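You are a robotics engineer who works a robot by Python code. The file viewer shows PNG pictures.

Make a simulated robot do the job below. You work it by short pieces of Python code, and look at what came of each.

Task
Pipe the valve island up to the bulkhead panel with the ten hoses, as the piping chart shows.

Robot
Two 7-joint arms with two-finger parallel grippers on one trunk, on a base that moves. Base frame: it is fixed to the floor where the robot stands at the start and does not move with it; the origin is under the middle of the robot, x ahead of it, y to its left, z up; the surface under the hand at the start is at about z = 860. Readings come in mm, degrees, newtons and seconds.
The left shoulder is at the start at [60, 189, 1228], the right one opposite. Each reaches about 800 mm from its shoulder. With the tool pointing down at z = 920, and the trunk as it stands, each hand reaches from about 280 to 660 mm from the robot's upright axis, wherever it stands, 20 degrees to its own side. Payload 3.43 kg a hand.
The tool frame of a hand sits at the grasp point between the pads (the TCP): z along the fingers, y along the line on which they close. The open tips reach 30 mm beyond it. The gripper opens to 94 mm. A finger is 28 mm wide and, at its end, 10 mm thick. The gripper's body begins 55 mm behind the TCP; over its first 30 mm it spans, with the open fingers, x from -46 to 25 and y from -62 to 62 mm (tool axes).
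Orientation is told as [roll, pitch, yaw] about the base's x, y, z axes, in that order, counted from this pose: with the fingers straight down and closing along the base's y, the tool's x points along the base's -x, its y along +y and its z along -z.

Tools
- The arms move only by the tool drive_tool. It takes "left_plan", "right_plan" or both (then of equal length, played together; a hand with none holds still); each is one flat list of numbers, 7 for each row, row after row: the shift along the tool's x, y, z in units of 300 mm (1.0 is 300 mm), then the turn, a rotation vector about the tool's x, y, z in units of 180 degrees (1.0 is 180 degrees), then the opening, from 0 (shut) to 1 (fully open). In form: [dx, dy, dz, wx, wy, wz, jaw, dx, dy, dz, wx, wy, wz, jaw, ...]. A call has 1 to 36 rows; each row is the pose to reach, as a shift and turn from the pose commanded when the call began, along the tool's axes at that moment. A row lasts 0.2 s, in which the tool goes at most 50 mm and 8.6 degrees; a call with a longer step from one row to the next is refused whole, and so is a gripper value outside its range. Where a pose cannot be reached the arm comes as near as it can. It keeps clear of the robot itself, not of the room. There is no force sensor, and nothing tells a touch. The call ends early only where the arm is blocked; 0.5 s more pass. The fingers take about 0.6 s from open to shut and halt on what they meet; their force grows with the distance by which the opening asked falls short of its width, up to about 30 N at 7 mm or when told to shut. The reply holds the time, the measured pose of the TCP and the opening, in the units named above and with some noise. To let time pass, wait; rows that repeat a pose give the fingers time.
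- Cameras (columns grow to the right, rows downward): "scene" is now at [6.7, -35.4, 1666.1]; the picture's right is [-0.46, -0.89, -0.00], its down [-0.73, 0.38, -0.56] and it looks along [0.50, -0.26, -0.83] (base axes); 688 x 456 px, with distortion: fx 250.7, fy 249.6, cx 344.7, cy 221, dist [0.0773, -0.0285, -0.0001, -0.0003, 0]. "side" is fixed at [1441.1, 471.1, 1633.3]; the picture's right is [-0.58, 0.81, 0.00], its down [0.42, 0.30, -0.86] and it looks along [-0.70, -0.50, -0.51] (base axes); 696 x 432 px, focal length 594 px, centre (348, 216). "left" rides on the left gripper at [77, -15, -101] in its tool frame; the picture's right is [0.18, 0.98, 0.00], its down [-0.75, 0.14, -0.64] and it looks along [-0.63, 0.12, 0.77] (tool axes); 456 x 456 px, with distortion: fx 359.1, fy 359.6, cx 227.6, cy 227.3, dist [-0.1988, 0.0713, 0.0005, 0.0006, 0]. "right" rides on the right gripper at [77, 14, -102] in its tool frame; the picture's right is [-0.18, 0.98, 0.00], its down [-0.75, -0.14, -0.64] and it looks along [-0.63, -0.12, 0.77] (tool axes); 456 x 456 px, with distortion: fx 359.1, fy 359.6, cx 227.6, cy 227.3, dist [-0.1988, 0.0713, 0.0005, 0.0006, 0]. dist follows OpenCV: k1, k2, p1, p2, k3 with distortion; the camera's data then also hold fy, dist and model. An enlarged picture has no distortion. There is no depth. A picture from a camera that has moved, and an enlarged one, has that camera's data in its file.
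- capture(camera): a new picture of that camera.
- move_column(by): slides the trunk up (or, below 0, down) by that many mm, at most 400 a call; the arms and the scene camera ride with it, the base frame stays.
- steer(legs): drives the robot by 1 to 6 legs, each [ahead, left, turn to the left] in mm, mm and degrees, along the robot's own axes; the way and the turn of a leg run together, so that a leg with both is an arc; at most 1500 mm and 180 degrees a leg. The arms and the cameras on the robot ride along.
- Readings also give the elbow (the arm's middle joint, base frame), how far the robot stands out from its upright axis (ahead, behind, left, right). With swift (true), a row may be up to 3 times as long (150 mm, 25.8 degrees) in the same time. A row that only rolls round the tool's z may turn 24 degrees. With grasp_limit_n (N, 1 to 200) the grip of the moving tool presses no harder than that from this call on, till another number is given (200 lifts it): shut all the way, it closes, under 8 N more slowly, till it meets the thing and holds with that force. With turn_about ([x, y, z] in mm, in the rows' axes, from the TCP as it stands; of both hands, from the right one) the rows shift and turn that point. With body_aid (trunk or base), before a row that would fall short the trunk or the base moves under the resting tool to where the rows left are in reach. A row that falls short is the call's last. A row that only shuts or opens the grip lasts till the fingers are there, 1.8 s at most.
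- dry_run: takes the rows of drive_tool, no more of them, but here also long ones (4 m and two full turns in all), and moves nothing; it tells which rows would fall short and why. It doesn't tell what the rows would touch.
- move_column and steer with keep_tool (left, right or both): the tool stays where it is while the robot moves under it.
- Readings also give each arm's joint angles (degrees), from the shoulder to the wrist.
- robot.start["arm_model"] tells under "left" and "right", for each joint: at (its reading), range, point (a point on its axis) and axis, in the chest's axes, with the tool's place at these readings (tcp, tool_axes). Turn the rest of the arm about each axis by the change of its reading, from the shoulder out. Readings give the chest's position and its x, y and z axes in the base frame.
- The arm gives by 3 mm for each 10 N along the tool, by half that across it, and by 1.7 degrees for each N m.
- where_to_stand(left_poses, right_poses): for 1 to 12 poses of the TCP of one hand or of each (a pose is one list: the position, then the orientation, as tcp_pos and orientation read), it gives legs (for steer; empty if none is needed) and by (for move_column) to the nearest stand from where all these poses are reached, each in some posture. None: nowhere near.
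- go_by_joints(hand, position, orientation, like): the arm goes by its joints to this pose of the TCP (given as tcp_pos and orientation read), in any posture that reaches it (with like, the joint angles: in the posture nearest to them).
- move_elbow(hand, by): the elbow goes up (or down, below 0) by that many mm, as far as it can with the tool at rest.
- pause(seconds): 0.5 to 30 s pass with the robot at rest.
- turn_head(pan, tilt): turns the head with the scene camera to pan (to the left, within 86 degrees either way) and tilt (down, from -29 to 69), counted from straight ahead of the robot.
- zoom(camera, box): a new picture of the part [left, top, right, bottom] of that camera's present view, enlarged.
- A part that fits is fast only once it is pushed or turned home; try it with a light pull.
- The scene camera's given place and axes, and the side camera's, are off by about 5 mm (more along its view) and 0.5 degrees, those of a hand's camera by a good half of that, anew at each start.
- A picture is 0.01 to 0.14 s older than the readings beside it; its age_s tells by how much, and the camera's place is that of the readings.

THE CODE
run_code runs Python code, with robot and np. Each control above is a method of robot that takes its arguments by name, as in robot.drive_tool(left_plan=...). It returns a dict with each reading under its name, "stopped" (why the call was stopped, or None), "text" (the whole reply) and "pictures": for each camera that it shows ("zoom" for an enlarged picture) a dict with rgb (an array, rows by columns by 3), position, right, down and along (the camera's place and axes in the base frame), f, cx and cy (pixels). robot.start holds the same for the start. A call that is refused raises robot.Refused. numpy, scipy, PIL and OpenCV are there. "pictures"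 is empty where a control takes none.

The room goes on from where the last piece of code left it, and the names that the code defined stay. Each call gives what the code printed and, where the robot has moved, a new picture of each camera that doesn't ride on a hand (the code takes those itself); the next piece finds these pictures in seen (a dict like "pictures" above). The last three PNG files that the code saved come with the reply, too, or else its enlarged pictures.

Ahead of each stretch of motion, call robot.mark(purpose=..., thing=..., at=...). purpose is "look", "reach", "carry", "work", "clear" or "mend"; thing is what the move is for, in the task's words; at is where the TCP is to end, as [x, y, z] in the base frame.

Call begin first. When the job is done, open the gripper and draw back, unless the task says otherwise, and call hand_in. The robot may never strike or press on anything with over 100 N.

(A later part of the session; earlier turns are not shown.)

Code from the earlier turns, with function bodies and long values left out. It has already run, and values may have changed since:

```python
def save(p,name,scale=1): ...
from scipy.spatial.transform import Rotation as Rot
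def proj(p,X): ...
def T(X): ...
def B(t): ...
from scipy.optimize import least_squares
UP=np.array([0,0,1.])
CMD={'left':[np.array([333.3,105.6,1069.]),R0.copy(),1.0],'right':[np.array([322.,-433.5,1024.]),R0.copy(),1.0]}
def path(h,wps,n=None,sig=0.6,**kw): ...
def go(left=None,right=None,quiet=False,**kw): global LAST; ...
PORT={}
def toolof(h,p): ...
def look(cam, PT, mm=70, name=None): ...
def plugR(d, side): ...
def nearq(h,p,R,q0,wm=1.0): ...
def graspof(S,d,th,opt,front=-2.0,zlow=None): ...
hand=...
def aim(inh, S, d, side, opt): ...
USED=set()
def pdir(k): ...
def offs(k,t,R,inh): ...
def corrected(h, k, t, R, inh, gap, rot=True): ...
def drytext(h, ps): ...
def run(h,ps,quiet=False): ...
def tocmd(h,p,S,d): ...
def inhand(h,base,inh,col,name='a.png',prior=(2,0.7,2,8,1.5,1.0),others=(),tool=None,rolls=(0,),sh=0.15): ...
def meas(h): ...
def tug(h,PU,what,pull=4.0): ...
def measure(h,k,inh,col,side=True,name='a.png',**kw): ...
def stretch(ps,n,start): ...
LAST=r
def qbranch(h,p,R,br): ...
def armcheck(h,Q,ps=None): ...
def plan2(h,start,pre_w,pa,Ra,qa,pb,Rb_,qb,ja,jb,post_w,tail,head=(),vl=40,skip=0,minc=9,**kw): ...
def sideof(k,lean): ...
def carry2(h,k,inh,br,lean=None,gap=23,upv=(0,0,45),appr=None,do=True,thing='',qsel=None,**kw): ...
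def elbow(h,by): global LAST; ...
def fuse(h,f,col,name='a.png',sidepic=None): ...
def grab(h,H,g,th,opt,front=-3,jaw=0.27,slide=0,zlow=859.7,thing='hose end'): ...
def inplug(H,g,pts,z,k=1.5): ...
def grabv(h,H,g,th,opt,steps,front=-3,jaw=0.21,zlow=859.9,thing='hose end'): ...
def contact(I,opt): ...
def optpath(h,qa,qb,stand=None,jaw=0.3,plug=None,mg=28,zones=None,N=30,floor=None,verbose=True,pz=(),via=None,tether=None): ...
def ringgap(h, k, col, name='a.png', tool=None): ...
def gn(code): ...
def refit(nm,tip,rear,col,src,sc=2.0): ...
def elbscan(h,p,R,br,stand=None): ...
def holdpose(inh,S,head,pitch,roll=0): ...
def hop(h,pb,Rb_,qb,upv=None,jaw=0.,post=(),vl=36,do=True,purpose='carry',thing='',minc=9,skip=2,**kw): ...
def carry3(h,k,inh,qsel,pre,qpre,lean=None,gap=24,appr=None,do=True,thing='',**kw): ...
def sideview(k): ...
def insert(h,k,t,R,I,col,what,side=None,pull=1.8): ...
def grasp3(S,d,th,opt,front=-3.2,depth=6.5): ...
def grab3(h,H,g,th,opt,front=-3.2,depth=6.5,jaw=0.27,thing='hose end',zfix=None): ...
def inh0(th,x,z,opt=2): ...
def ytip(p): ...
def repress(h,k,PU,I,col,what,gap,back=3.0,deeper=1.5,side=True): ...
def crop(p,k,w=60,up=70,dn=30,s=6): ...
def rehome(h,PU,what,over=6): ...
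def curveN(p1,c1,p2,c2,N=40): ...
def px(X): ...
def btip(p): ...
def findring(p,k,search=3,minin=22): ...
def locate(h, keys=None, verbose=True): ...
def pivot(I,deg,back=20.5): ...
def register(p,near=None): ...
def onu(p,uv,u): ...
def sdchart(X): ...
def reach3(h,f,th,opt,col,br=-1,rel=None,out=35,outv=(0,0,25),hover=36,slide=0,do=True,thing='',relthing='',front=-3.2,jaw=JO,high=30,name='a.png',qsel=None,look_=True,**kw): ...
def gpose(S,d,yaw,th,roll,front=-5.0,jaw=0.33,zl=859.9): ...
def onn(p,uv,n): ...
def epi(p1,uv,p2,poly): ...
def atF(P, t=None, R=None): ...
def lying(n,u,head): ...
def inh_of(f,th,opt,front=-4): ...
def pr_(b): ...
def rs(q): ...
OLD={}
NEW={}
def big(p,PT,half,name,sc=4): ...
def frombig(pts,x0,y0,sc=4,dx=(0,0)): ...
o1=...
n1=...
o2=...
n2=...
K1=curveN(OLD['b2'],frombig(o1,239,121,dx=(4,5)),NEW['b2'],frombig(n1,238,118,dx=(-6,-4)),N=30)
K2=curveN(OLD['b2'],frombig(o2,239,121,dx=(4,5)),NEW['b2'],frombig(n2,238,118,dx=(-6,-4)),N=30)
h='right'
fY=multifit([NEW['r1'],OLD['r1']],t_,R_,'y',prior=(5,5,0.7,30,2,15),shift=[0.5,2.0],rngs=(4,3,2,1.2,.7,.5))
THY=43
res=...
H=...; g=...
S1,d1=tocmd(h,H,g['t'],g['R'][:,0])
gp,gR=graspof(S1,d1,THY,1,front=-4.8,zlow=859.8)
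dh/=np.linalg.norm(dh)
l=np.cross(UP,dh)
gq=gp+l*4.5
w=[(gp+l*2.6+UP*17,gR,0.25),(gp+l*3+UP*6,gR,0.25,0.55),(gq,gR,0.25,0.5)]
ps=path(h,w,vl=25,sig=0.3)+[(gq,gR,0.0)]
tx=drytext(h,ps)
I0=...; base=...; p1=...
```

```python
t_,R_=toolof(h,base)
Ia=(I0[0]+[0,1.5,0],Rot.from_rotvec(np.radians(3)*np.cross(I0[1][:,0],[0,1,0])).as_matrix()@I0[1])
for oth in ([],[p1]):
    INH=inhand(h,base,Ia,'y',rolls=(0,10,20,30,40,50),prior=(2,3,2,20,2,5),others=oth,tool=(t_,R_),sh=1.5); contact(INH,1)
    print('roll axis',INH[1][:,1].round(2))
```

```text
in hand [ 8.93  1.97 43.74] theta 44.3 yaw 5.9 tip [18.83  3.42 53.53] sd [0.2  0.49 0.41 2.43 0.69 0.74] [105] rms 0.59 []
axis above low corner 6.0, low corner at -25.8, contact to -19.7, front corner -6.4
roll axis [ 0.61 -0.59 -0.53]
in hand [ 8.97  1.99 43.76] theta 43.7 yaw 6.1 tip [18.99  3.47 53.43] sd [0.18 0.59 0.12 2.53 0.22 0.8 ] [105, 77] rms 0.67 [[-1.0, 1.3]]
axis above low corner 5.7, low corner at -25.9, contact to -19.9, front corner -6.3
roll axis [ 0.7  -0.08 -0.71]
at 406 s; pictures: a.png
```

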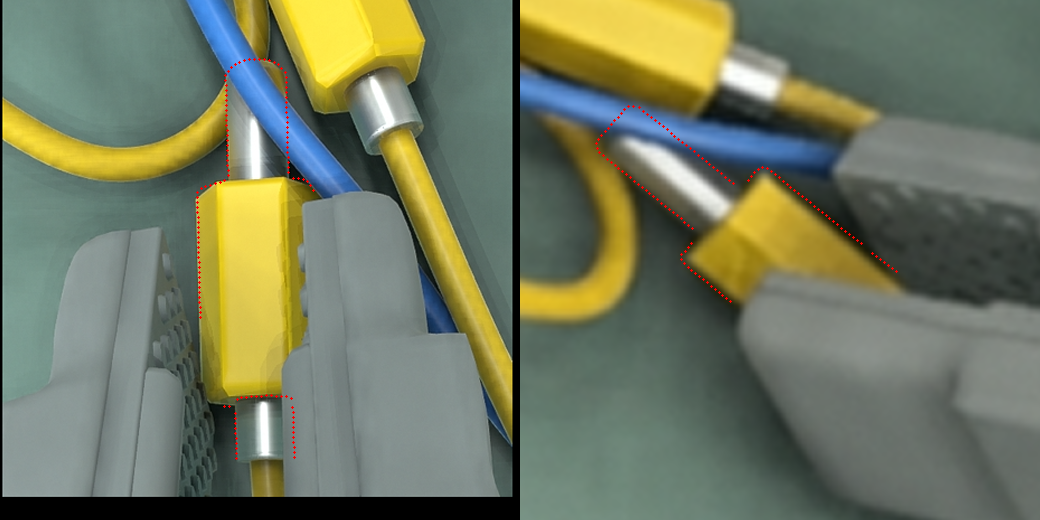

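```python
S1=CMD[h][0]+CMD[h][1]@INH[0]; d1=CMD[h][1]@INH[1][:,0]; Rp=CMD[h][1]@INH[1]
gp,gR=graspof(S1,d1,THY,1,front=-4.1,zlow=859.1)
print(T(gp-CMD[h][0]),T(S1),T(d1))
ps=[(CMD[h][0],CMD[h][1],0.2),(gp,gR,0.2),(gp,gR,0.0)]
tx=drytext(h,ps); print(tx)
if tx.startswith('every'):
    robot.mark(purpose='mend',thing='fuller grip on the loose yellow hose end',at=gp.tolist()); go(right=ps)
    I0=(gR.T@(S1-gp),gR.T@Rp); print(I0[0])
    base=robot.capture(camera=h)['pictures'][h]; t_,R_=toolof(h,base); p1=look('scene',[385,-170,866],mm=100)
    INH=inhand(h,base,I0,'y',rolls=(0,10,20,30,40,50),prior=(2,2,2,20,2,4),others=[p1],tool=(t_,R_),sh=1.5); contact(INH,1)
```

```text
[-1.39  2.29 -0.7 ] [ 383.   -169.02  865.2 ] [ 0.23  0.97 -0.02]
every row is in reach
right T [ 375.45 -202.25  891.8 ] err(T) [0.43 0.34 1.42] rot [0.11 0.05 0.03] w 13.4 q [11.7, 75.7, 15.8, 75.1, 77.0, 44.6, 19.1] t 407.4
[ 8.06  0.   41.95]
in hand [ 9.84  0.04 43.18] theta 44.7 yaw 0.3 tip [19.79  0.13 53.03] sd [0.21 0.58 0.25 4.38 0.4  0.78] [102, 73] rms 0.59 [[-1.8, 0.3]]
axis above low corner 7.2, low corner at -26.0, contact to -18.7, front corner -6.5
at 407 s; pictures: scene, side, a.png
```

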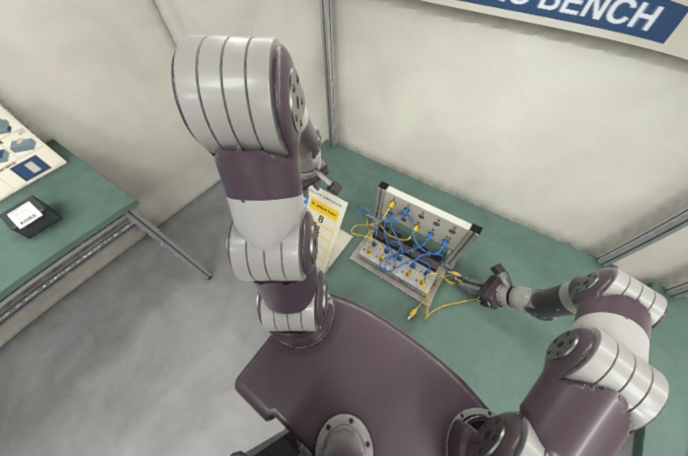

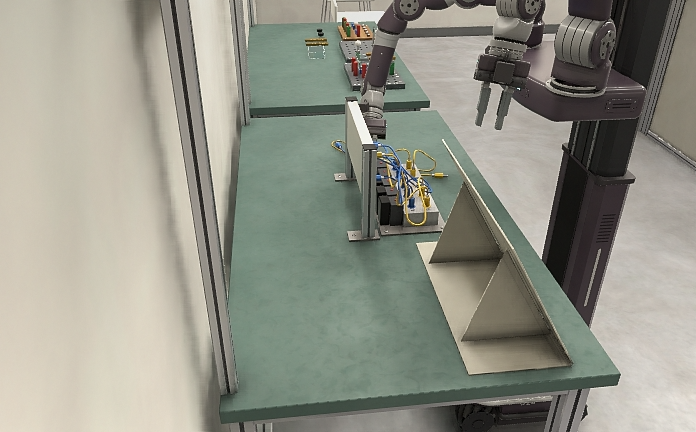

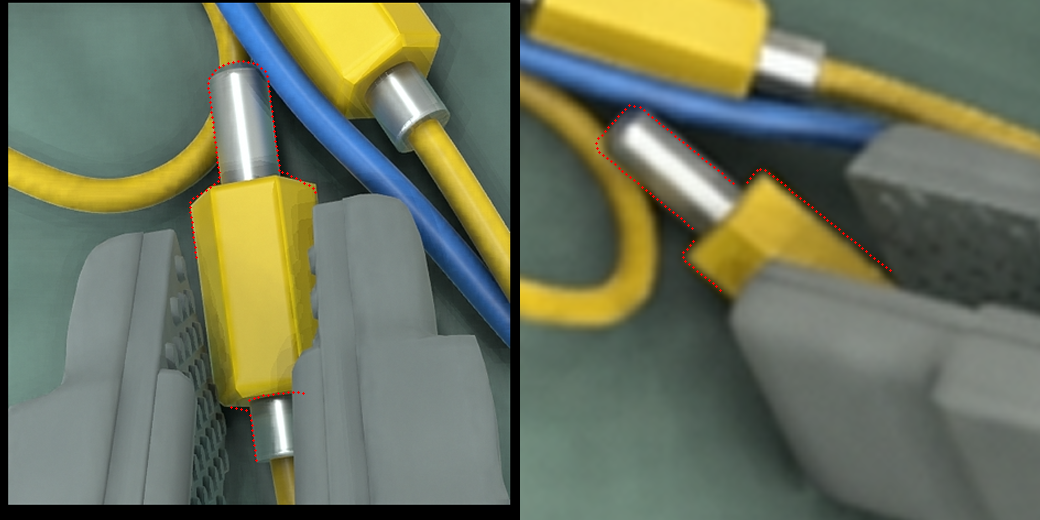

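```python
k='B2'; a=pdir(k)
tp,tR=aim(INH,B(PORT[k]+[-4,11,0])-a*46,a,sideof(k,180),0)
p0,Rc,_=CMD[h]; dh=Rc@INH[1][:,0]; pa=p0+UP*45-dh*18+B([-8,0,0]); qa,m=nearq(h,pa,Rc,LAST[h+'_joint angles'],wm=0.1)
pb=tp+B([-8,-8,62]); qb=nearq(h,pb,tR,[-60,45,46,79,65,-42,-8])[0]
ps,ok,Q=plan2(h,tuple(CMD[h]),[(p0+UP*10-dh*7,Rc,0.),(pa,Rc,0.)],pa,Rc,qa,pb,tR,qb,0.,0.,[(tp+UP*20,tR,0.,0.7),(tp,tR,0.,0.5)],[(tp+a*52,tR,0.)],vl=34,skip=2,plug=INH)
print(ok); print(np.round(Q[::4]))
print(np.array([T(p[0]+p[1]@(INH[0]+14*INH[1][:,0])) for p in ps]).round().tolist())
```

```text
cost 270 {'zone0': (24, 30), 'chest': (14, 30)} limits 10.0
 qa [14. 69. 13. 87. 76. 45. 17.] qb [-62.  27.  47.  92.  76. -40. -20.] 25 {} 
  every row is in reach
[[373.0, -207.0, 899.0], [348.0, -209.0, 949.0], [311.0, -196.0, 975.0], [269.0, -183.0, 1001.0], [241.0, -147.0, 1033.0], [236.0, -80.0, 1058.0], [244.0, -0.0, 1059.0], [254.0, 47.0, 1020.0], [257.0, 49.0, 988.0]]
True
[[ 14.  69.  13.  87.  76.  45.  17.]
 [  8.  57.  18.  94.  73.  34.   9.]
 [  2.  45.  25. 101.  72.  22.   0.]
 [ -7.  33.  32. 107.  74.  10.  -7.]
 [-19.  23.  37. 112.  76.  -2. -10.]
 [-34.  17.  40. 114.  77. -14. -10.]
 [-48.  17.  43. 109.  77. -24. -11.]
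 [-58.  23.  45.  99.  76. -35. -16.]]
[[385.0, -158.0, 873.0], [379.0, -165.0, 894.0], [367.0, -167.0, 912.0], [355.0, -163.0, 918.0], [339.0, -159.0, 923.0], [324.0, -158.0, 929.0], [309.0, -158.0, 933.0], [292.0, -159.0, 938.0], [277.0, -160.0, 944.0], [263.0, -158.0, 951.0], [251.0, -154.0, 959.0], [242.0, -147.0, 968.0], [237.0, -135.0, 977.0], [236.0, -120.0, 986.0], [237.0, -100.0, 995.0], [242.0, -75.0, 1002.0], [247.0, -51.0, 1006.0], [255.0, -24.0, 1007.0], [262.0, 1.0, 1006.0], [269.0, 26.0, 1001.0], [274.0, 42.0, 988.0], [278.0, 47.0, 969.0], [280.0, 49.0, 949.0], [280.0, 49.0, 939.0], [280.0, 49.0, 937.0]]
at 407 s; pictures: scene, side
```

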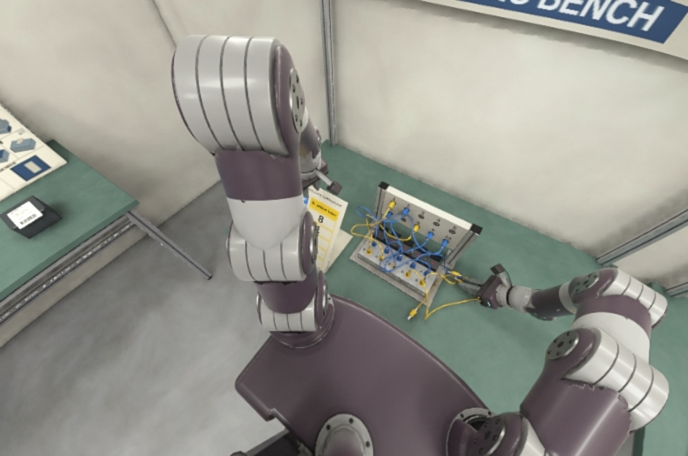

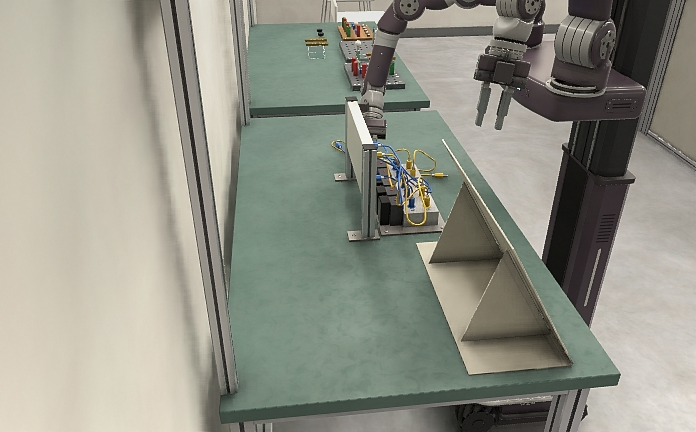

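```python
pa=p0+UP*70-dh*22+B([-5,0,0]); qa,m=nearq(h,pa,Rc,LAST[h+'_joint angles'],wm=0.1)
pb=tp+B([0,-8,58]); qb=nearq(h,pb,tR,[-60,45,46,79,65,-42,-8])[0]
ps,ok,Q=plan2(h,tuple(CMD[h]),[(p0+UP*10-dh*7,Rc,0.),(pa,Rc,0.)],pa,Rc,qa,pb,tR,qb,0.,0.,[(tp+UP*20,tR,0.,0.7),(tp,tR,0.,0.5)],[(tp+a*52,tR,0.)],vl=34,skip=2,plug=INH,via=[(0.3,(330,-185,1045),(0.03,0.03,0.15)),(0.7,(265,-50,1065),(0.08,0.0,0.1))])
print(ok); print(np.round(Q[::4]))
print(np.array([T(p[0]+p[1]@(INH[0]+14*INH[1][:,0])) for p in ps]).round().tolist())
```

```text
cost 244 {'zone0': (20, 30), 'chest': (22, 30)} limits 10.0
 qa [15. 63. 15. 87. 73. 45. 20.] qb [-61.  29.  46.  91.  74. -40. -20.] 25 {} 
  every row is in reach
[[374.0, -207.0, 899.0], [362.0, -219.0, 978.0], [345.0, -198.0, 1030.0], [327.0, -157.0, 1052.0], [304.0, -102.0, 1061.0], [282.0, -47.0, 1067.0], [267.0, 8.0, 1060.0], [257.0, 46.0, 1022.0], [257.0, 49.0, 988.0]]
True
[[ 15.  63.  15.  87.  73.  45.  20.]
 [  9.  49.  19.  96.  70.  35.  14.]
 [  1.  37.  23. 103.  69.  24.   8.]
 [ -9.  29.  28. 105.  70.  13.   2.]
 [-21.  23.  33. 106.  71.   1.  -2.]
 [-35.  20.  37. 106.  73. -12.  -5.]
 [-47.  21.  41. 103.  74. -24.  -9.]
 [-57.  25.  44.  96.  74. -35. -16.]]
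[[386.0, -157.0, 874.0], [382.0, -166.0, 900.0], [377.0, -172.0, 930.0], [371.0, -172.0, 949.0], [364.0, -168.0, 966.0], [356.0, -164.0, 979.0], [349.0, -157.0, 990.0], [342.0, -149.0, 998.0], [335.0, -138.0, 1003.0], [328.0, -126.0, 1005.0], [321.0, -112.0, 1006.0], [314.0, -97.0, 1007.0], [306.0, -81.0, 1008.0], [300.0, -66.0, 1009.0], [294.0, -51.0, 1011.0], [290.0, -37.0, 1012.0], [288.0, -21.0, 1012.0], [286.0, -5.0, 1010.0], [285.0, 11.0, 1006.0], [283.0, 28.0, 1000.0], [281.0, 40.0, 989.0], [280.0, 46.0, 971.0], [280.0, 49.0, 951.0], [280.0, 49.0, 939.0], [280.0, 49.0, 937.0]]
at 407 s; pictures: scene, side
```

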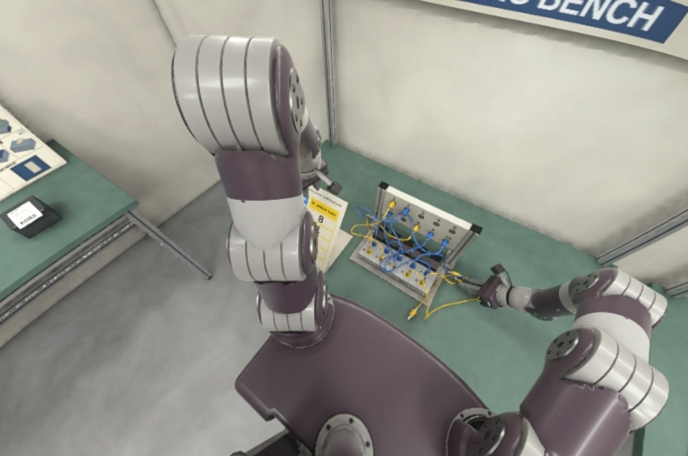

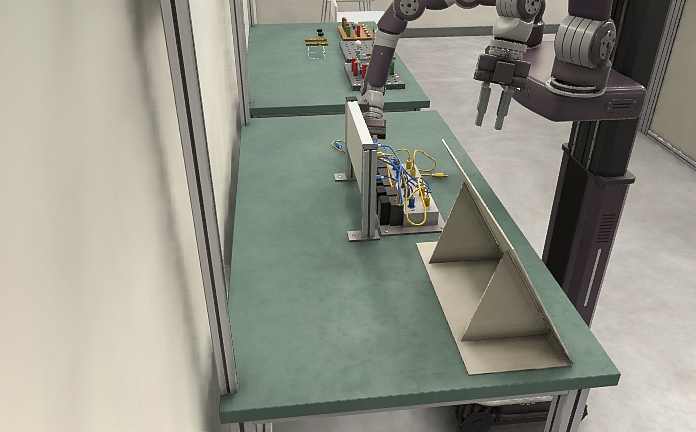

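```python
robot.mark(purpose='carry',thing='yellow hose to GRIPPER port B',at=tp.tolist()); r=run(h,ps)
if not r['stopped']:
    t,R,I=measure(h,k,INH,'y',side=True,prior=(2,1.5,2,12,4,3)); contact(I,1)
    base=robot.capture(camera=h)['pictures'][h]
    HB=hand(h,look(h,PORT[k]+[0,5,20],110,name='b.png'))
    p1=look('scene',[350,-170,866],mm=100,name='c.png')
```

```text
right T [257.03  51.06 987.8 ] err(T) [ 0.34  1.6  -0.65] rot [ 0.13  0.02 -0.15] w 13.4 q [-61.9, 41.5, 42.9, 86.8, 69.6, -41.7, -11.9] t 412.9
ports [('B2', 0.7)] rings [('A0', 44, 0.07), ('B0', 78, 0.05), (1, 14, 1.7), (6, 88, 0.08), ('B1', 81, 0.06), (7, 65, 0.05), ('A2', 65, 0.06), (8, 18, 0.05), ('A3', 56, 0.05), ('B3', 74, 0.05), ('A4', 87, 0.07), (10, 55, 0.06)] corr T [-0.78 -0.07 -0.24] [ 0.02 -0.09  0.02]
registered side 9 [0.09 0.04] [0.06 0.03]
in hand [ 9.46 -0.04 43.96] theta 40.5 yaw 0.7 tip [20.11  0.14 53.05] sd [0.08 0.13 0.1  2.69 0.23 0.29] [102, 112] rms 0.51 [[0.0, -0.0]]
tip - port (T) [-5.08 12.47 30.35] gap of shoulder 44.42 tilt [-4.14  0.53  0.15]
axis above low corner 4.4, low corner at -26.7, contact to -21.5, front corner -5.8
at 413 s; pictures: scene, side, a.png, b.png, c.png
```

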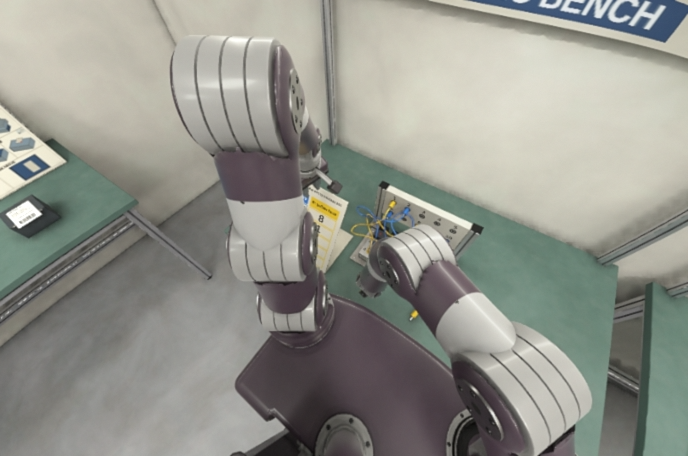

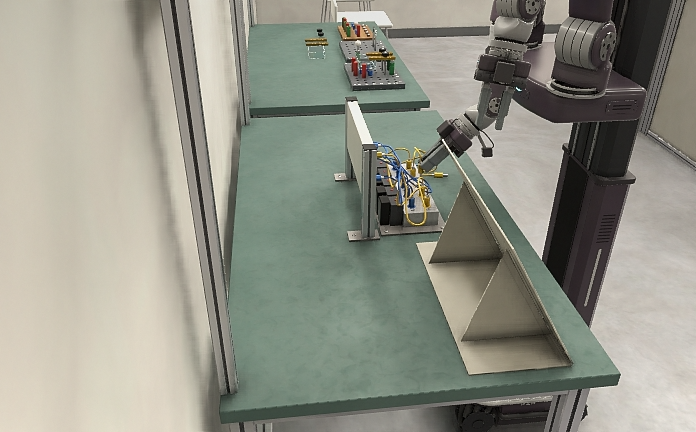

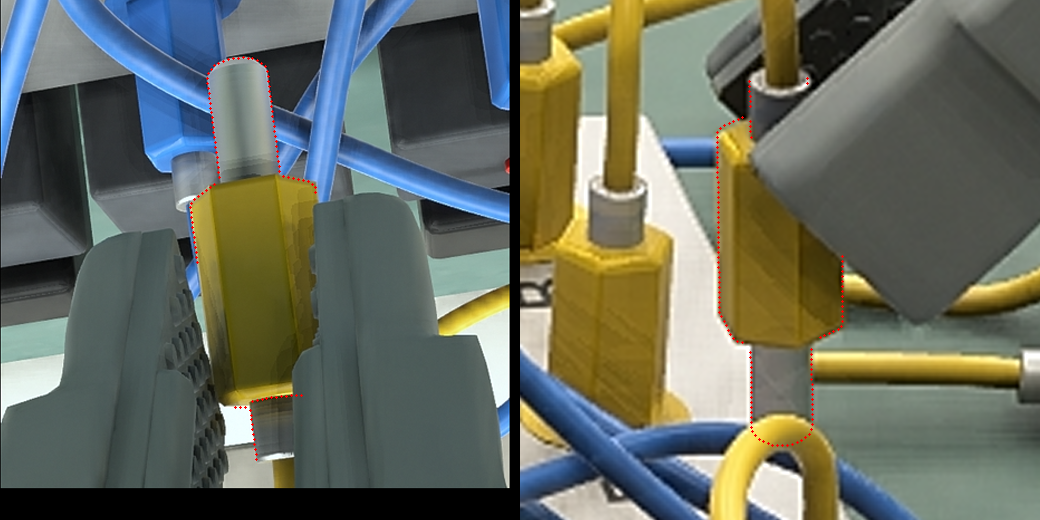

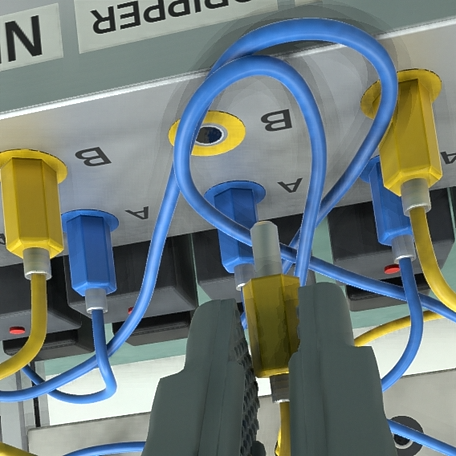

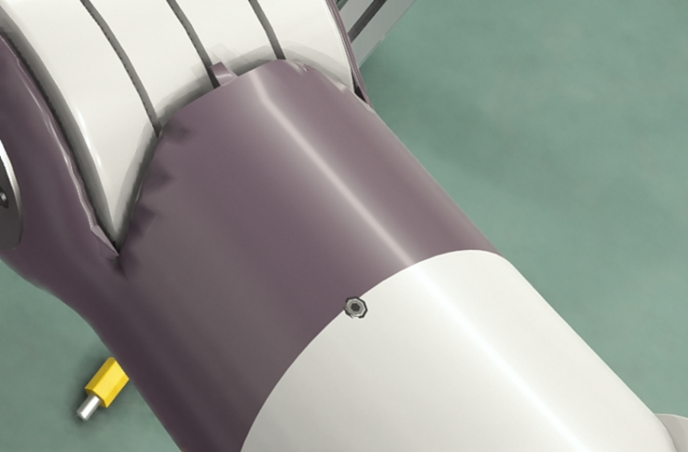

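```python
def dpoly(P,poly):
    A=poly[:-1]; Bq=poly[1:]; v=Bq-A; tt=np.clip(((P[:,None]-A)*v).sum(2)/(v*v).sum(1),0,1); Qp=A+tt[...,None]*v; dd=P[:,None]-Qp; i=np.linalg.norm(dd,axis=2).argmin(1); j=np.arange(len(P))
    return (v[i,0]*dd[j,i,1]-v[i,1]*dd[j,i,0])/np.linalg.norm(v[i],axis=1)
def spl(pts,n=80):
    from scipy.interpolate import splprep,splev
    tck,u=splprep(np.array(pts,float).T,s=0); return np.array(splev(np.linspace(0,1,n),tck)).T
def mvfit(K,views,ws=3.0):
    K0=K.copy()
    def rs(x):
        Kx=K0+x.reshape(-1,3); r=[]; XB=np.array([B(X) for X in Kx])
        for p,poly,sh,wt in views:
            sc=p['f']/((XB[0]-p['position'])@p['along']); r.append(dpoly(proj(p,XB)+sh,poly)/sc*wt)
        r.append(np.diff(Kx,3,axis=0).ravel()*ws*0.2); r.append(x*0.05); return np.concatenate(r)
    s=least_squares(rs,np.zeros(K.size),loss='soft_l1'); return K0+s.x.reshape(-1,3),np.sqrt(np.mean(s.fun**2))
h1=spl([(456,305),(380,285),(300,260),(235,232),(195,200),(182,165),(186,120),(210,83),(250,65),(290,80),(315,125),(317,190),(306,260)])
h2=spl([(110,345),(145,290),(165,215),(181,150),(203,88),(235,50),(290,27),(350,35),(385,70),(385,120),(360,170),(320,215),(295,250)])
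shH=np.array([209.5,133.5])-proj(HB,B(PORT['B2']))[0]; print(shH)
K1f,e1=mvfit(K1[2:-2],[(OLD['b2'],spl(frombig(o1,239,121,dx=(4,5))),0,1),(NEW['b2'],spl(frombig(n1,238,118,dx=(-6,-4))),0,1),(HB,h1,shH,1.5)])
K2f,e2=mvfit(K2[2:-8],[(OLD['b2'],spl(frombig(o2,239,121,dx=(4,5))),0,1),(NEW['b2'],spl(frombig(n2,238,118,dx=(-6,-4))),0,1),(HB,h2,shH,1.5)])
print(e1,(K1f-PORT['B2']).round().astype(int).tolist()); print(e2,(K2f-PORT['B2']).round().astype(int).tolist())
p3=look('side',[300,-60,930],mm=300,name='c.png'); save(base,'b.png')
```

```text
[ 1.99 -1.65]
0.3452557544555795 [[14, 22, 31], [17, 21, 33], [18, 20, 33], [18, 20, 33], [16, 21, 31], [12, 23, 28], [7, 25, 23], [1, 27, 18], [-6, 29, 13], [-14, 28, 9], [-20, 26, 6], [-26, 22, 4], [-28, 16, 4], [-28, 10, 4], [-26, 4, 6], [-22, -1, 9], [-17, -4, 13], [-12, -6, 17], [-6, -5, 20], [0, -1, 24], [7, 4, 27], [13, 11, 29], [20, 19, 32], [28, 28, 34], [35, 38, 37], [42, 49, 39]]
0.2724891701584176 [[39, -40, 34], [33, -33, 29], [25, -27, 25], [17, -22, 19], [9, -16, 14], [0, -11, 9], [-8, -5, 4], [-16, 1, 1], [-23, 8, -1], [-29, 15, -2], [-31, 23, -1], [-31, 31, 0], [-29, 38, 1], [-24, 43, 3], [-18, 46, 5], [-11, 47, 8], [-3, 44, 12], [4, 39, 15], [13, 31, 19], [22, 21, 23]]
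at 413 s; pictures: c.png, b.png
```

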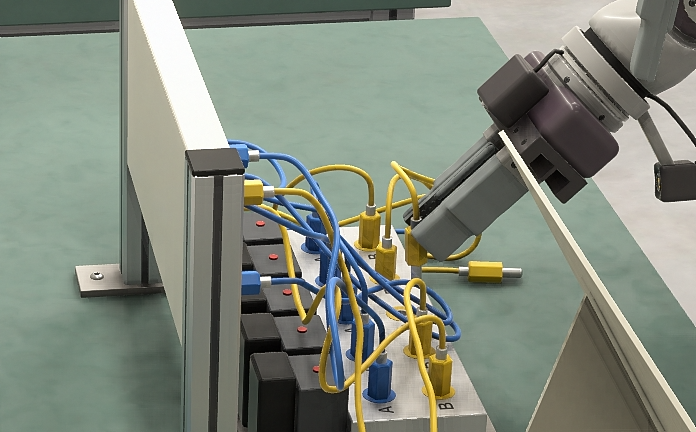

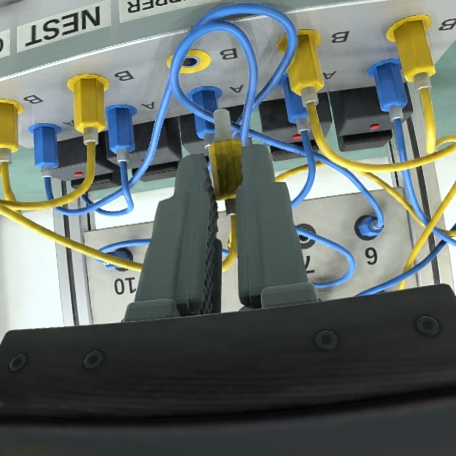

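```python
cp,cR=corrected(h,k,t,R,I,17.5)
w=[(cp+B([-3,11,10]),cR,0.),(cp+B([-3,10.5,0.5]),cR,0.),(cp+B([-1,5,0]),cR,0.),(cp,cR,0.)]
ps=path(h,w,vl=9,sig=0.3); print(len(ps),drytext(h,ps+[(cp+a*23,cR,0.)]),[T(p[0]-cp).round(1).tolist() for p in ps])
robot.mark(purpose='carry',thing='yellow hose to GRIPPER port B',at=cp.tolist()); r=run(h,ps)
t,R,I2=measure(h,k,I,'y',side=True,prior=(1,1.5,1,12,4,3)); contact(I2,1)
HB=hand(h,look(h,PORT[k]+[0,0,15],70,name='b.png'))
```

```text
6 every row is in reach [[-1.7, 11.8, 25.0], [-2.4, 11.4, 16.8], [-3.0, 10.9, 7.8], [-2.5, 9.2, 1.1], [-0.5, 2.4, 0.0], [0.0, 0.0, 0.0]]
right T [257.74  39.9  960.5 ] err(T) [-0.36  2.44  0.85] rot [ 0.05  0.05 -0.08] w 13.4 q [-62.4, 46.8, 45.7, 82.6, 65.8, -47.3, -6.9] t 414.5
ports [(7, 0.6), ('B2', 0.6)] rings [('A0', 54, 0.08), ('B0', 41, 0.06), (6, 80, 0.04), ('A1', 38, 0.07), ('B1', 80, 0.06), ('A2', 76, 0.08), ('A3', 47, 0.08), ('B3', 71, 0.09), ('A4', 79, 0.09), ('B4', 48, 0.07), (10, 44, 0.1)] corr T [-0.02  0.04 -0.22] [0.05 0.01 0.06]
registered side 8 [0.13 0.03] [0.07 0.03]
in hand [ 9.56  0.   43.75] theta 40.9 yaw 0.7 tip [20.14  0.17 52.91] sd [0.08 0.14 0.11 3.13 0.28 0.34] [95, 109] rms 0.69 [[0.0, 0.0]]
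tip - port (T) [-0.29  1.7   4.97] gap of shoulder 19.07 tilt [ 0.26 -0.14  0.  ]
axis above low corner 4.8, low corner at -26.6, contact to -21.0, front corner -5.9
at 415 s; pictures: scene, side, a.png, b.png
```

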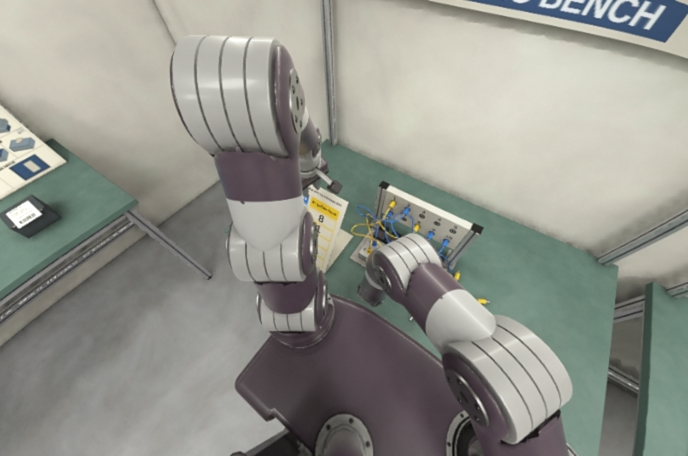

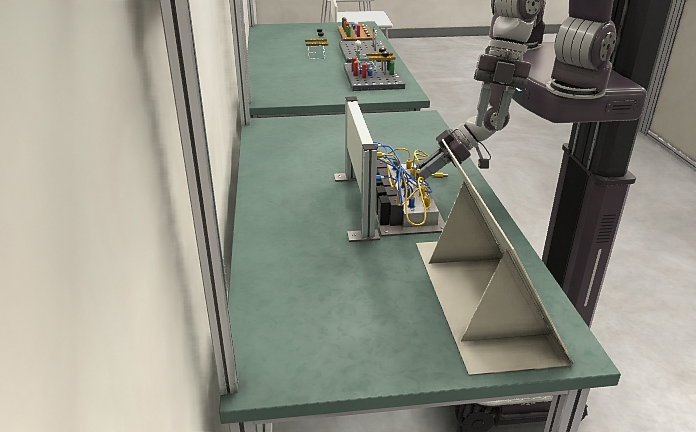

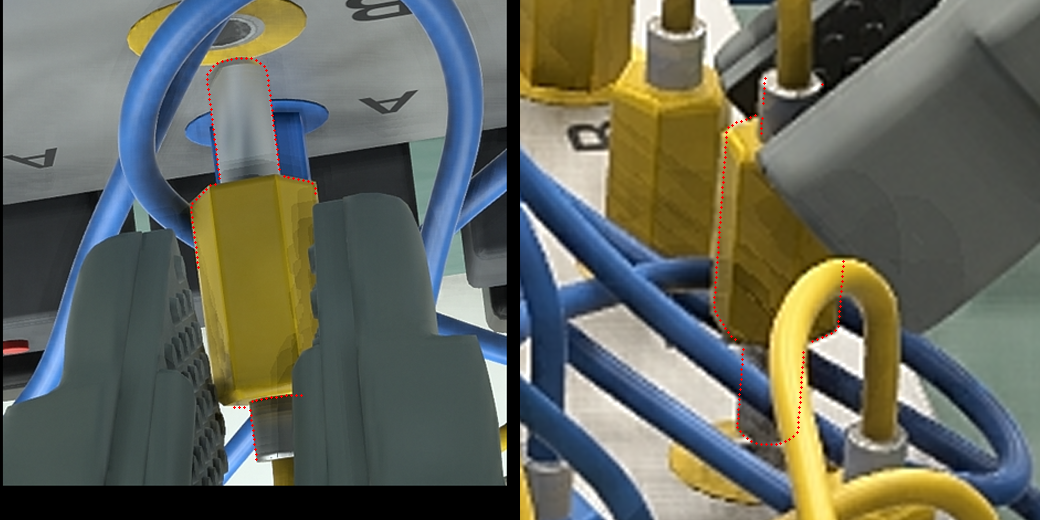

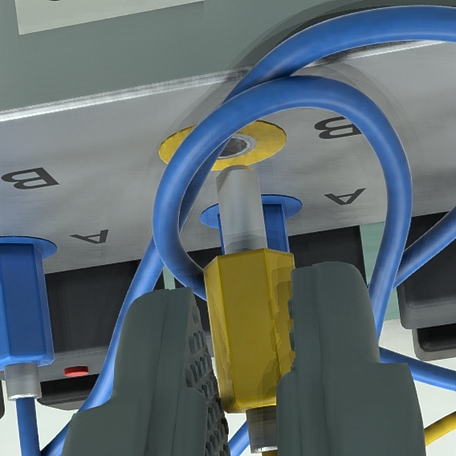

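```python
I=I2
cp,cR=corrected(h,k,t,R,I,16.0)
robot.mark(purpose='carry',thing='yellow hose to GRIPPER port B',at=cp.tolist()); go(right=[(cp,cR,0.)])
t,R,I2=measure(h,k,I,'y',side=True,prior=(0.7,1.0,0.7,12,3,2)); contact(I2,1)
```

```text
right T [258.5   38.52 957.7 ] err(T) [-0.12  2.88  0.99] rot [-0.16 -0.11  0.04] w 13.4 q [-62.2, 47.3, 46.0, 82.2, 65.3, -47.4, -6.4] t 415.2
ports [(7, 0.6)] rings [('A0', 60, 0.07), (6, 78, 0.06), ('A1', 39, 0.09), ('B1', 80, 0.06), ('A2', 71, 0.07), ('B2', 60, 0.09), ('A3', 44, 0.08), ('B3', 71, 0.08), ('A4', 73, 0.07), ('B4', 54, 0.08), (10, 26, 0.07)] corr T [-0.32  0.02 -1.09] [ 0.04 -0.02 -0.03]
registered side 8 [0.11 0.04] [0.14 0.04]
in hand [10.24  0.05 42.94] theta 38.3 yaw 1.1 tip [21.23  0.31 51.61] sd [0.11 0.16 0.1  2.06 0.25 0.41] [86, 115] rms 0.94 [[-0.0, 0.1]]
tip - port (T) [-1.56  0.07  1.66] gap of shoulder 15.75 tilt [-2.33  0.22  0.05]
axis above low corner 4.7, low corner at -26.8, contact to -20.9, front corner -5.3
at 415 s; pictures: scene, side, a.png
```

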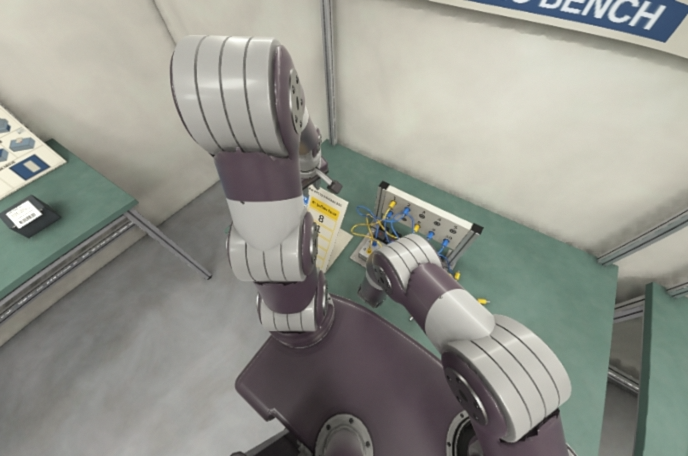

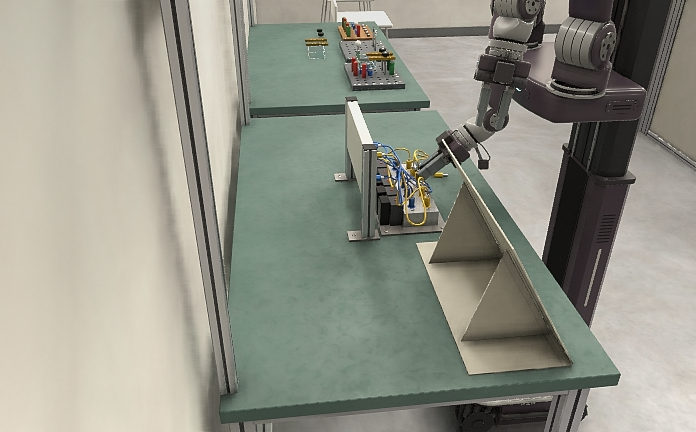

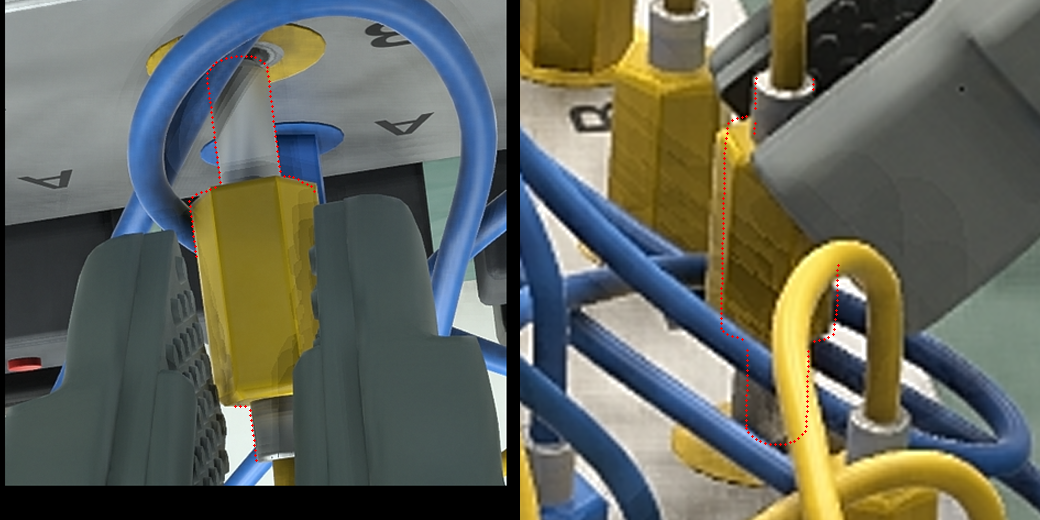

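```python
t,R,base=locate(h); offs(k,t,R,I)
Dr=register(look('side',PORT[k]+[0,0,10]),PORT[k])
I2=inhand(h,base,I,'y',others=[Dr],tool=(t,R),prior=(0.03,0.5,0.03,5,0.1,1)); offs(k,t,R,I2)
```

```text
ports [(7, 0.6)] rings [('A0', 59, 0.08), (6, 78, 0.06), ('A1', 40, 0.09), ('B1', 80, 0.06), ('A2', 71, 0.08), ('B2', 60, 0.1), ('A3', 46, 0.08), ('B3', 71, 0.08), ('A4', 74, 0.08), ('B4', 53, 0.09), (10, 26, 0.07)] corr T [-0.32  0.02 -1.09] [ 0.04 -0.02 -0.03]
tip - port (T) [ 0.13 -0.06  1.64] gap of shoulder 15.74 tilt [ 0.26 -0.18  0.  ]
registered side 8 [0.11 0.05] [0.13 0.06]
in hand [ 9.56  0.01 43.75] theta 40.9 yaw 0.7 tip [20.14  0.17 52.91] sd [0.03 0.03 0.04 2.85 0.16 0.12] [96, 97] rms 0.81 [[0.1, -0.0]]
tip - port (T) [ 0.13 -0.06  1.64] gap of shoulder 15.74 tilt [ 0.26 -0.17  0.  ]
at 415 s; pictures: a.png
```

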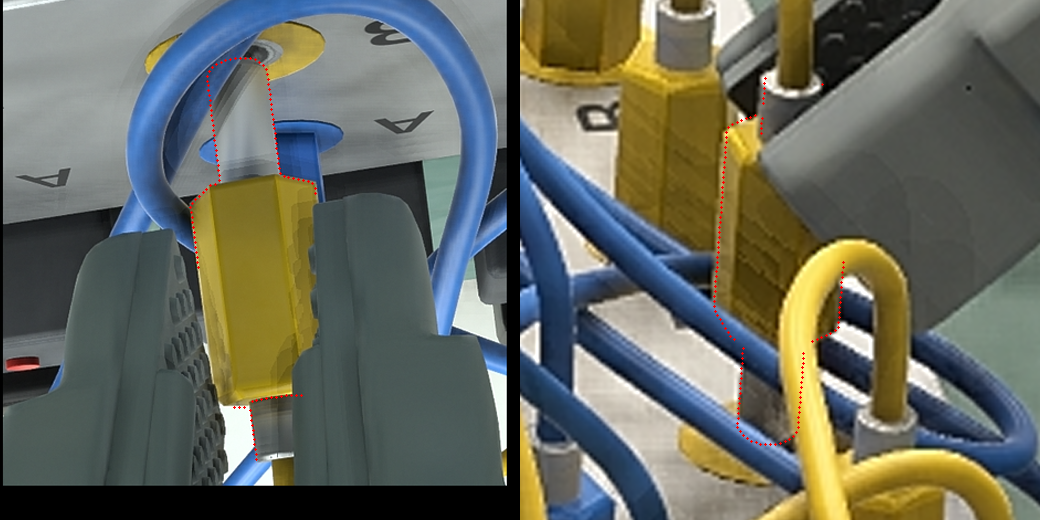

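```python
e0=meas(h)-CMD[h][0]; g0=-(t+R@I[0]-B(PORT[k]))@a
c1=CMD[h][0].copy(); cR=CMD[h][1].copy(); cg=lambda g_: c1+a*(g0-g_)
robot.mark(purpose='work',thing='push yellow hose into GRIPPER port B',at=cg(0).tolist())
go(quiet=True,right=[(cg(g_),cR,0.) for g_ in (14.2,12,9.3,6.5)])
print('lag',-(meas(h)-CMD[h][0]-e0)@a,LAST['right_width'])
t,R,base=locate(h); I2=inhand(h,base,I,'y',prior=(1,1,1,8,2,2),name='a.png'); offs(k,t,R,I2); offs(k,t,R,I)
HB=hand(h,look(h,PORT[k]+[0,0,10],60,name='b.png')); look('side',PORT[k]+[0,0,10],60,name='c.png');
```

```text
lag 0.5444755516493842 13.4
ports [(7, 0.6)] rings [('A0', 58, 0.1), (6, 71, 0.04), ('A1', 43, 0.09), ('B1', 78, 0.07), ('A2', 28, 0.12), ('B2', 52, 0.1), ('A3', 45, 0.08), ('B3', 70, 0.09), ('B4', 56, 0.09)] corr T [ 0.08  0.85 -0.26] [ 0.02 -0.01  0.08]
in hand [ 9.59  0.04 43.71] theta 40.3 yaw 0.9 tip [20.26  0.25 52.77] sd [0.14 0.47 0.39 3.67 0.81 0.9 ] [69] rms 0.65 []
tip - port (T) [-0.34  0.12 -6.49] gap of shoulder 7.61 tilt [-0.15  0.06  0.  ]
tip - port (T) [-0.16  0.03 -6.49] gap of shoulder 7.61 tilt [ 0.39 -0.13  0.  ]
at 416 s; pictures: scene, side, a.png, b.png, c.png
```

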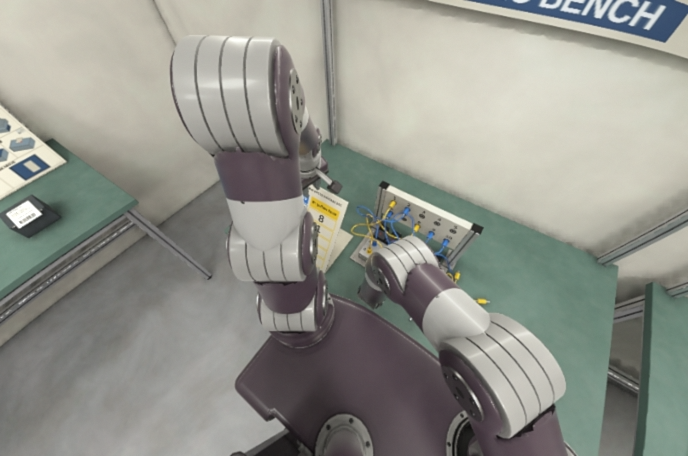

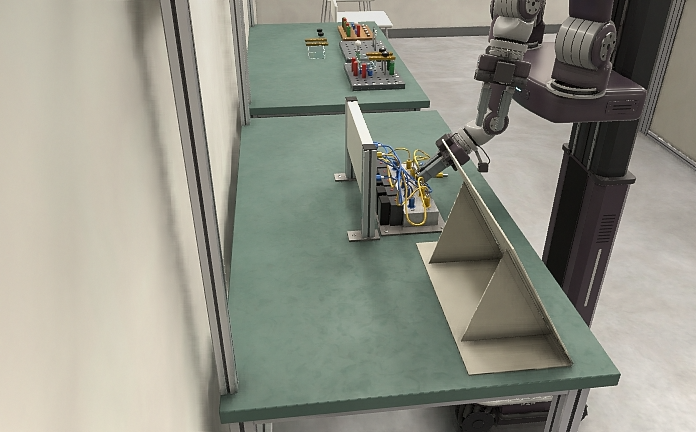

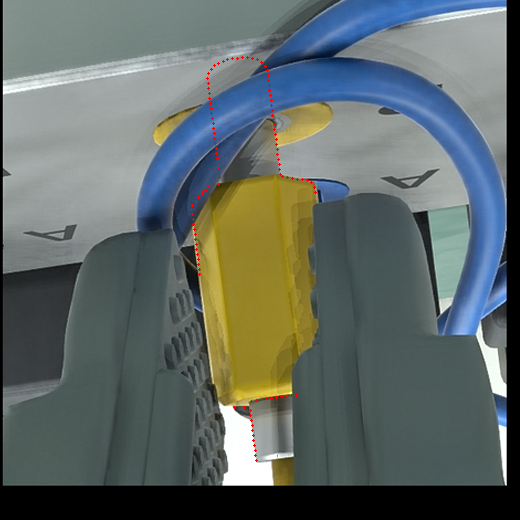

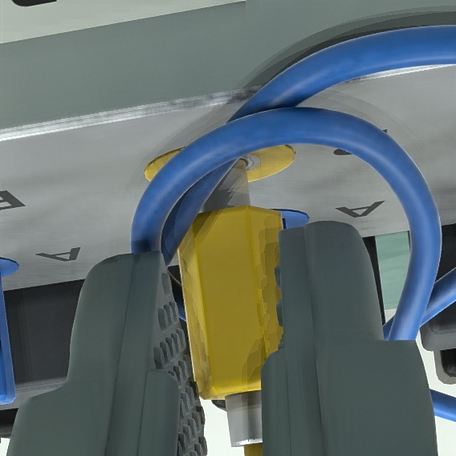

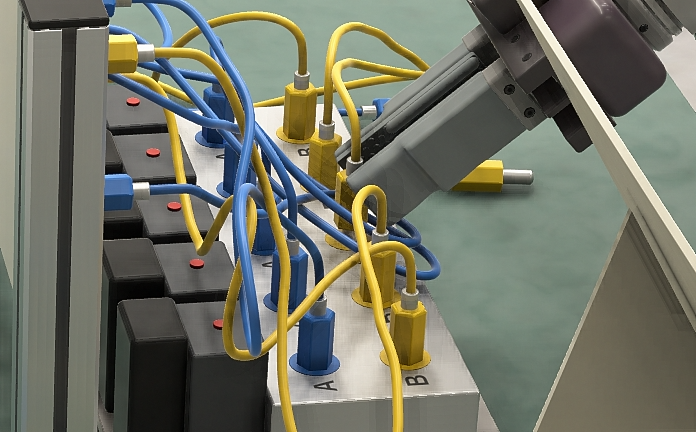

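```python
go(quiet=True,right=[(cg(g_),cR,0.) for g_ in (3.5,0.5,-2.8,-6)])
print('lag',-(meas(h)-CMD[h][0]-e0)@a,LAST['right_width'])
USED.add(k)
t,R,base=locate(h); I2=inhand(h,base,I,'y',prior=(1.5,1,1.5,8,2,2),name='a.png'); offs(k,t,R,I2); offs(k,t,R,I); contact(I2,1)
HB=hand(h,look(h,PORT[k]+[0,0,10],60,name='b.png')); look('side',PORT[k]+[0,0,10],60,name='c.png');
```

```text
lag 5.044475551649384 13.5
ports [(7, 0.7)] rings [(6, 52, 0.05), ('B1', 66, 0.08), ('B3', 64, 0.1)] corr T [ 0.69 -0.56 -0.65] [0.04 0.04 0.04]
in hand [ 9.96  0.06 43.23] theta 39.9 yaw 0.8 tip [20.71  0.26 52.2 ] sd [0.15 0.59 0.5  4.02 0.86 0.98] [47] rms 0.57 []
tip - port (T) [ -0.61   0.17 -14.38] gap of shoulder -0.28 tilt [0.04 0.04 0.  ]
tip - port (T) [  0.3    0.07 -14.4 ] gap of shoulder -0.30 tilt [ 1.07 -0.12  0.01]
axis above low corner 5.0, low corner at -26.6, contact to -20.7, front corner -5.6
at 418 s; pictures: scene, side, a.png, b.png, c.png
```

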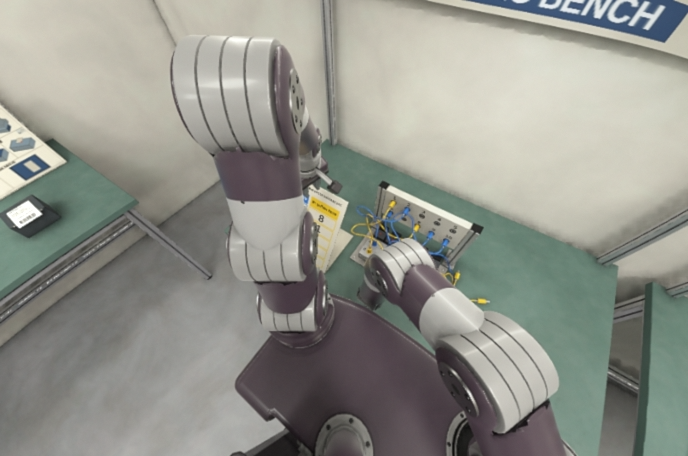

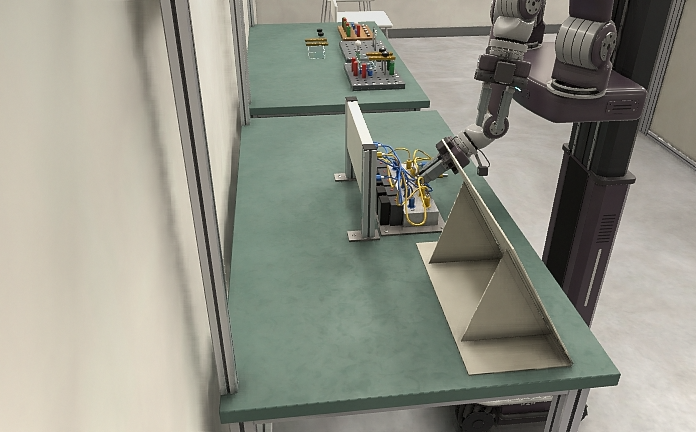

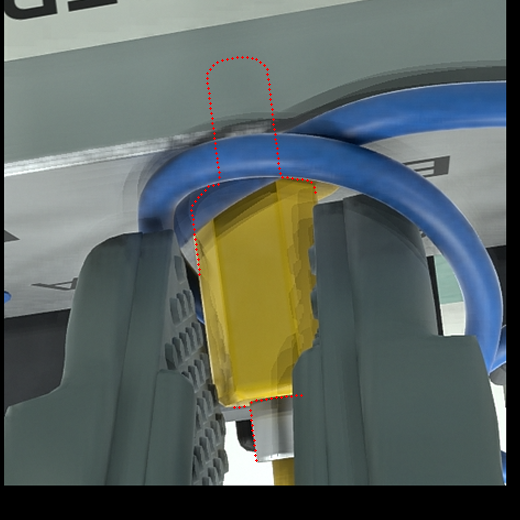

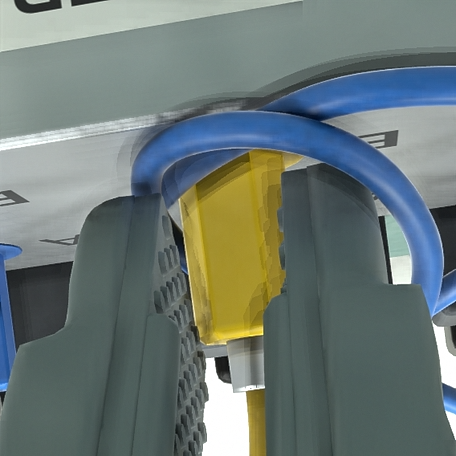

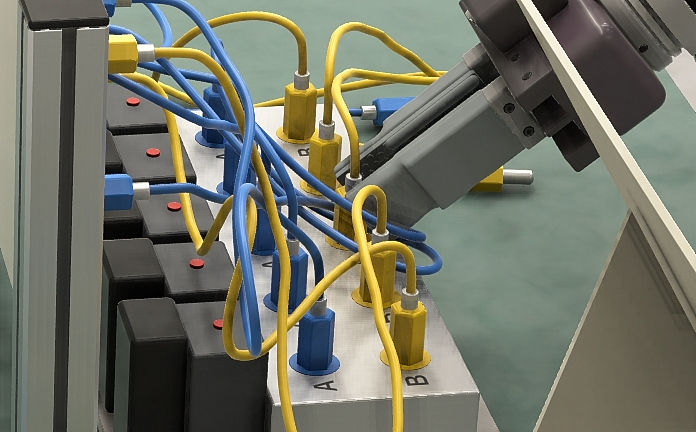

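```python
PU=dict(c0=cg(0),cR=cR,a=a,e0=e0,k=k,t=t,R=R,I=I)
PU=tug(h,PU,'yellow hose in GRIPPER port B',1.8)
t,R,base=locate(h); I3=inhand(h,base,I2,'y',prior=(1.5,1,1.5,8,2,2),name='a.png'); offs(k,t,R,I3)
```

```text
pull: moved out 0.01 lag 2.3
ports [(7, 0.7)] rings [(6, 59, 0.04), ('B1', 73, 0.07), ('B3', 69, 0.09)] corr T [ 0.76  1.5  -0.68] [ 0.01 -0.05  0.04]
in hand [10.34  0.07 42.71] theta 40.0 yaw 0.7 tip [21.06  0.24 51.71] sd [0.14 0.82 0.73 4.09 0.86 0.91] [43] rms 0.56 []
tip - port (T) [ -1.67   0.09 -14.3 ] gap of shoulder -0.20 tilt [-0.89 -0.02  0.01]
at 418 s; pictures: scene, side, a.png
```

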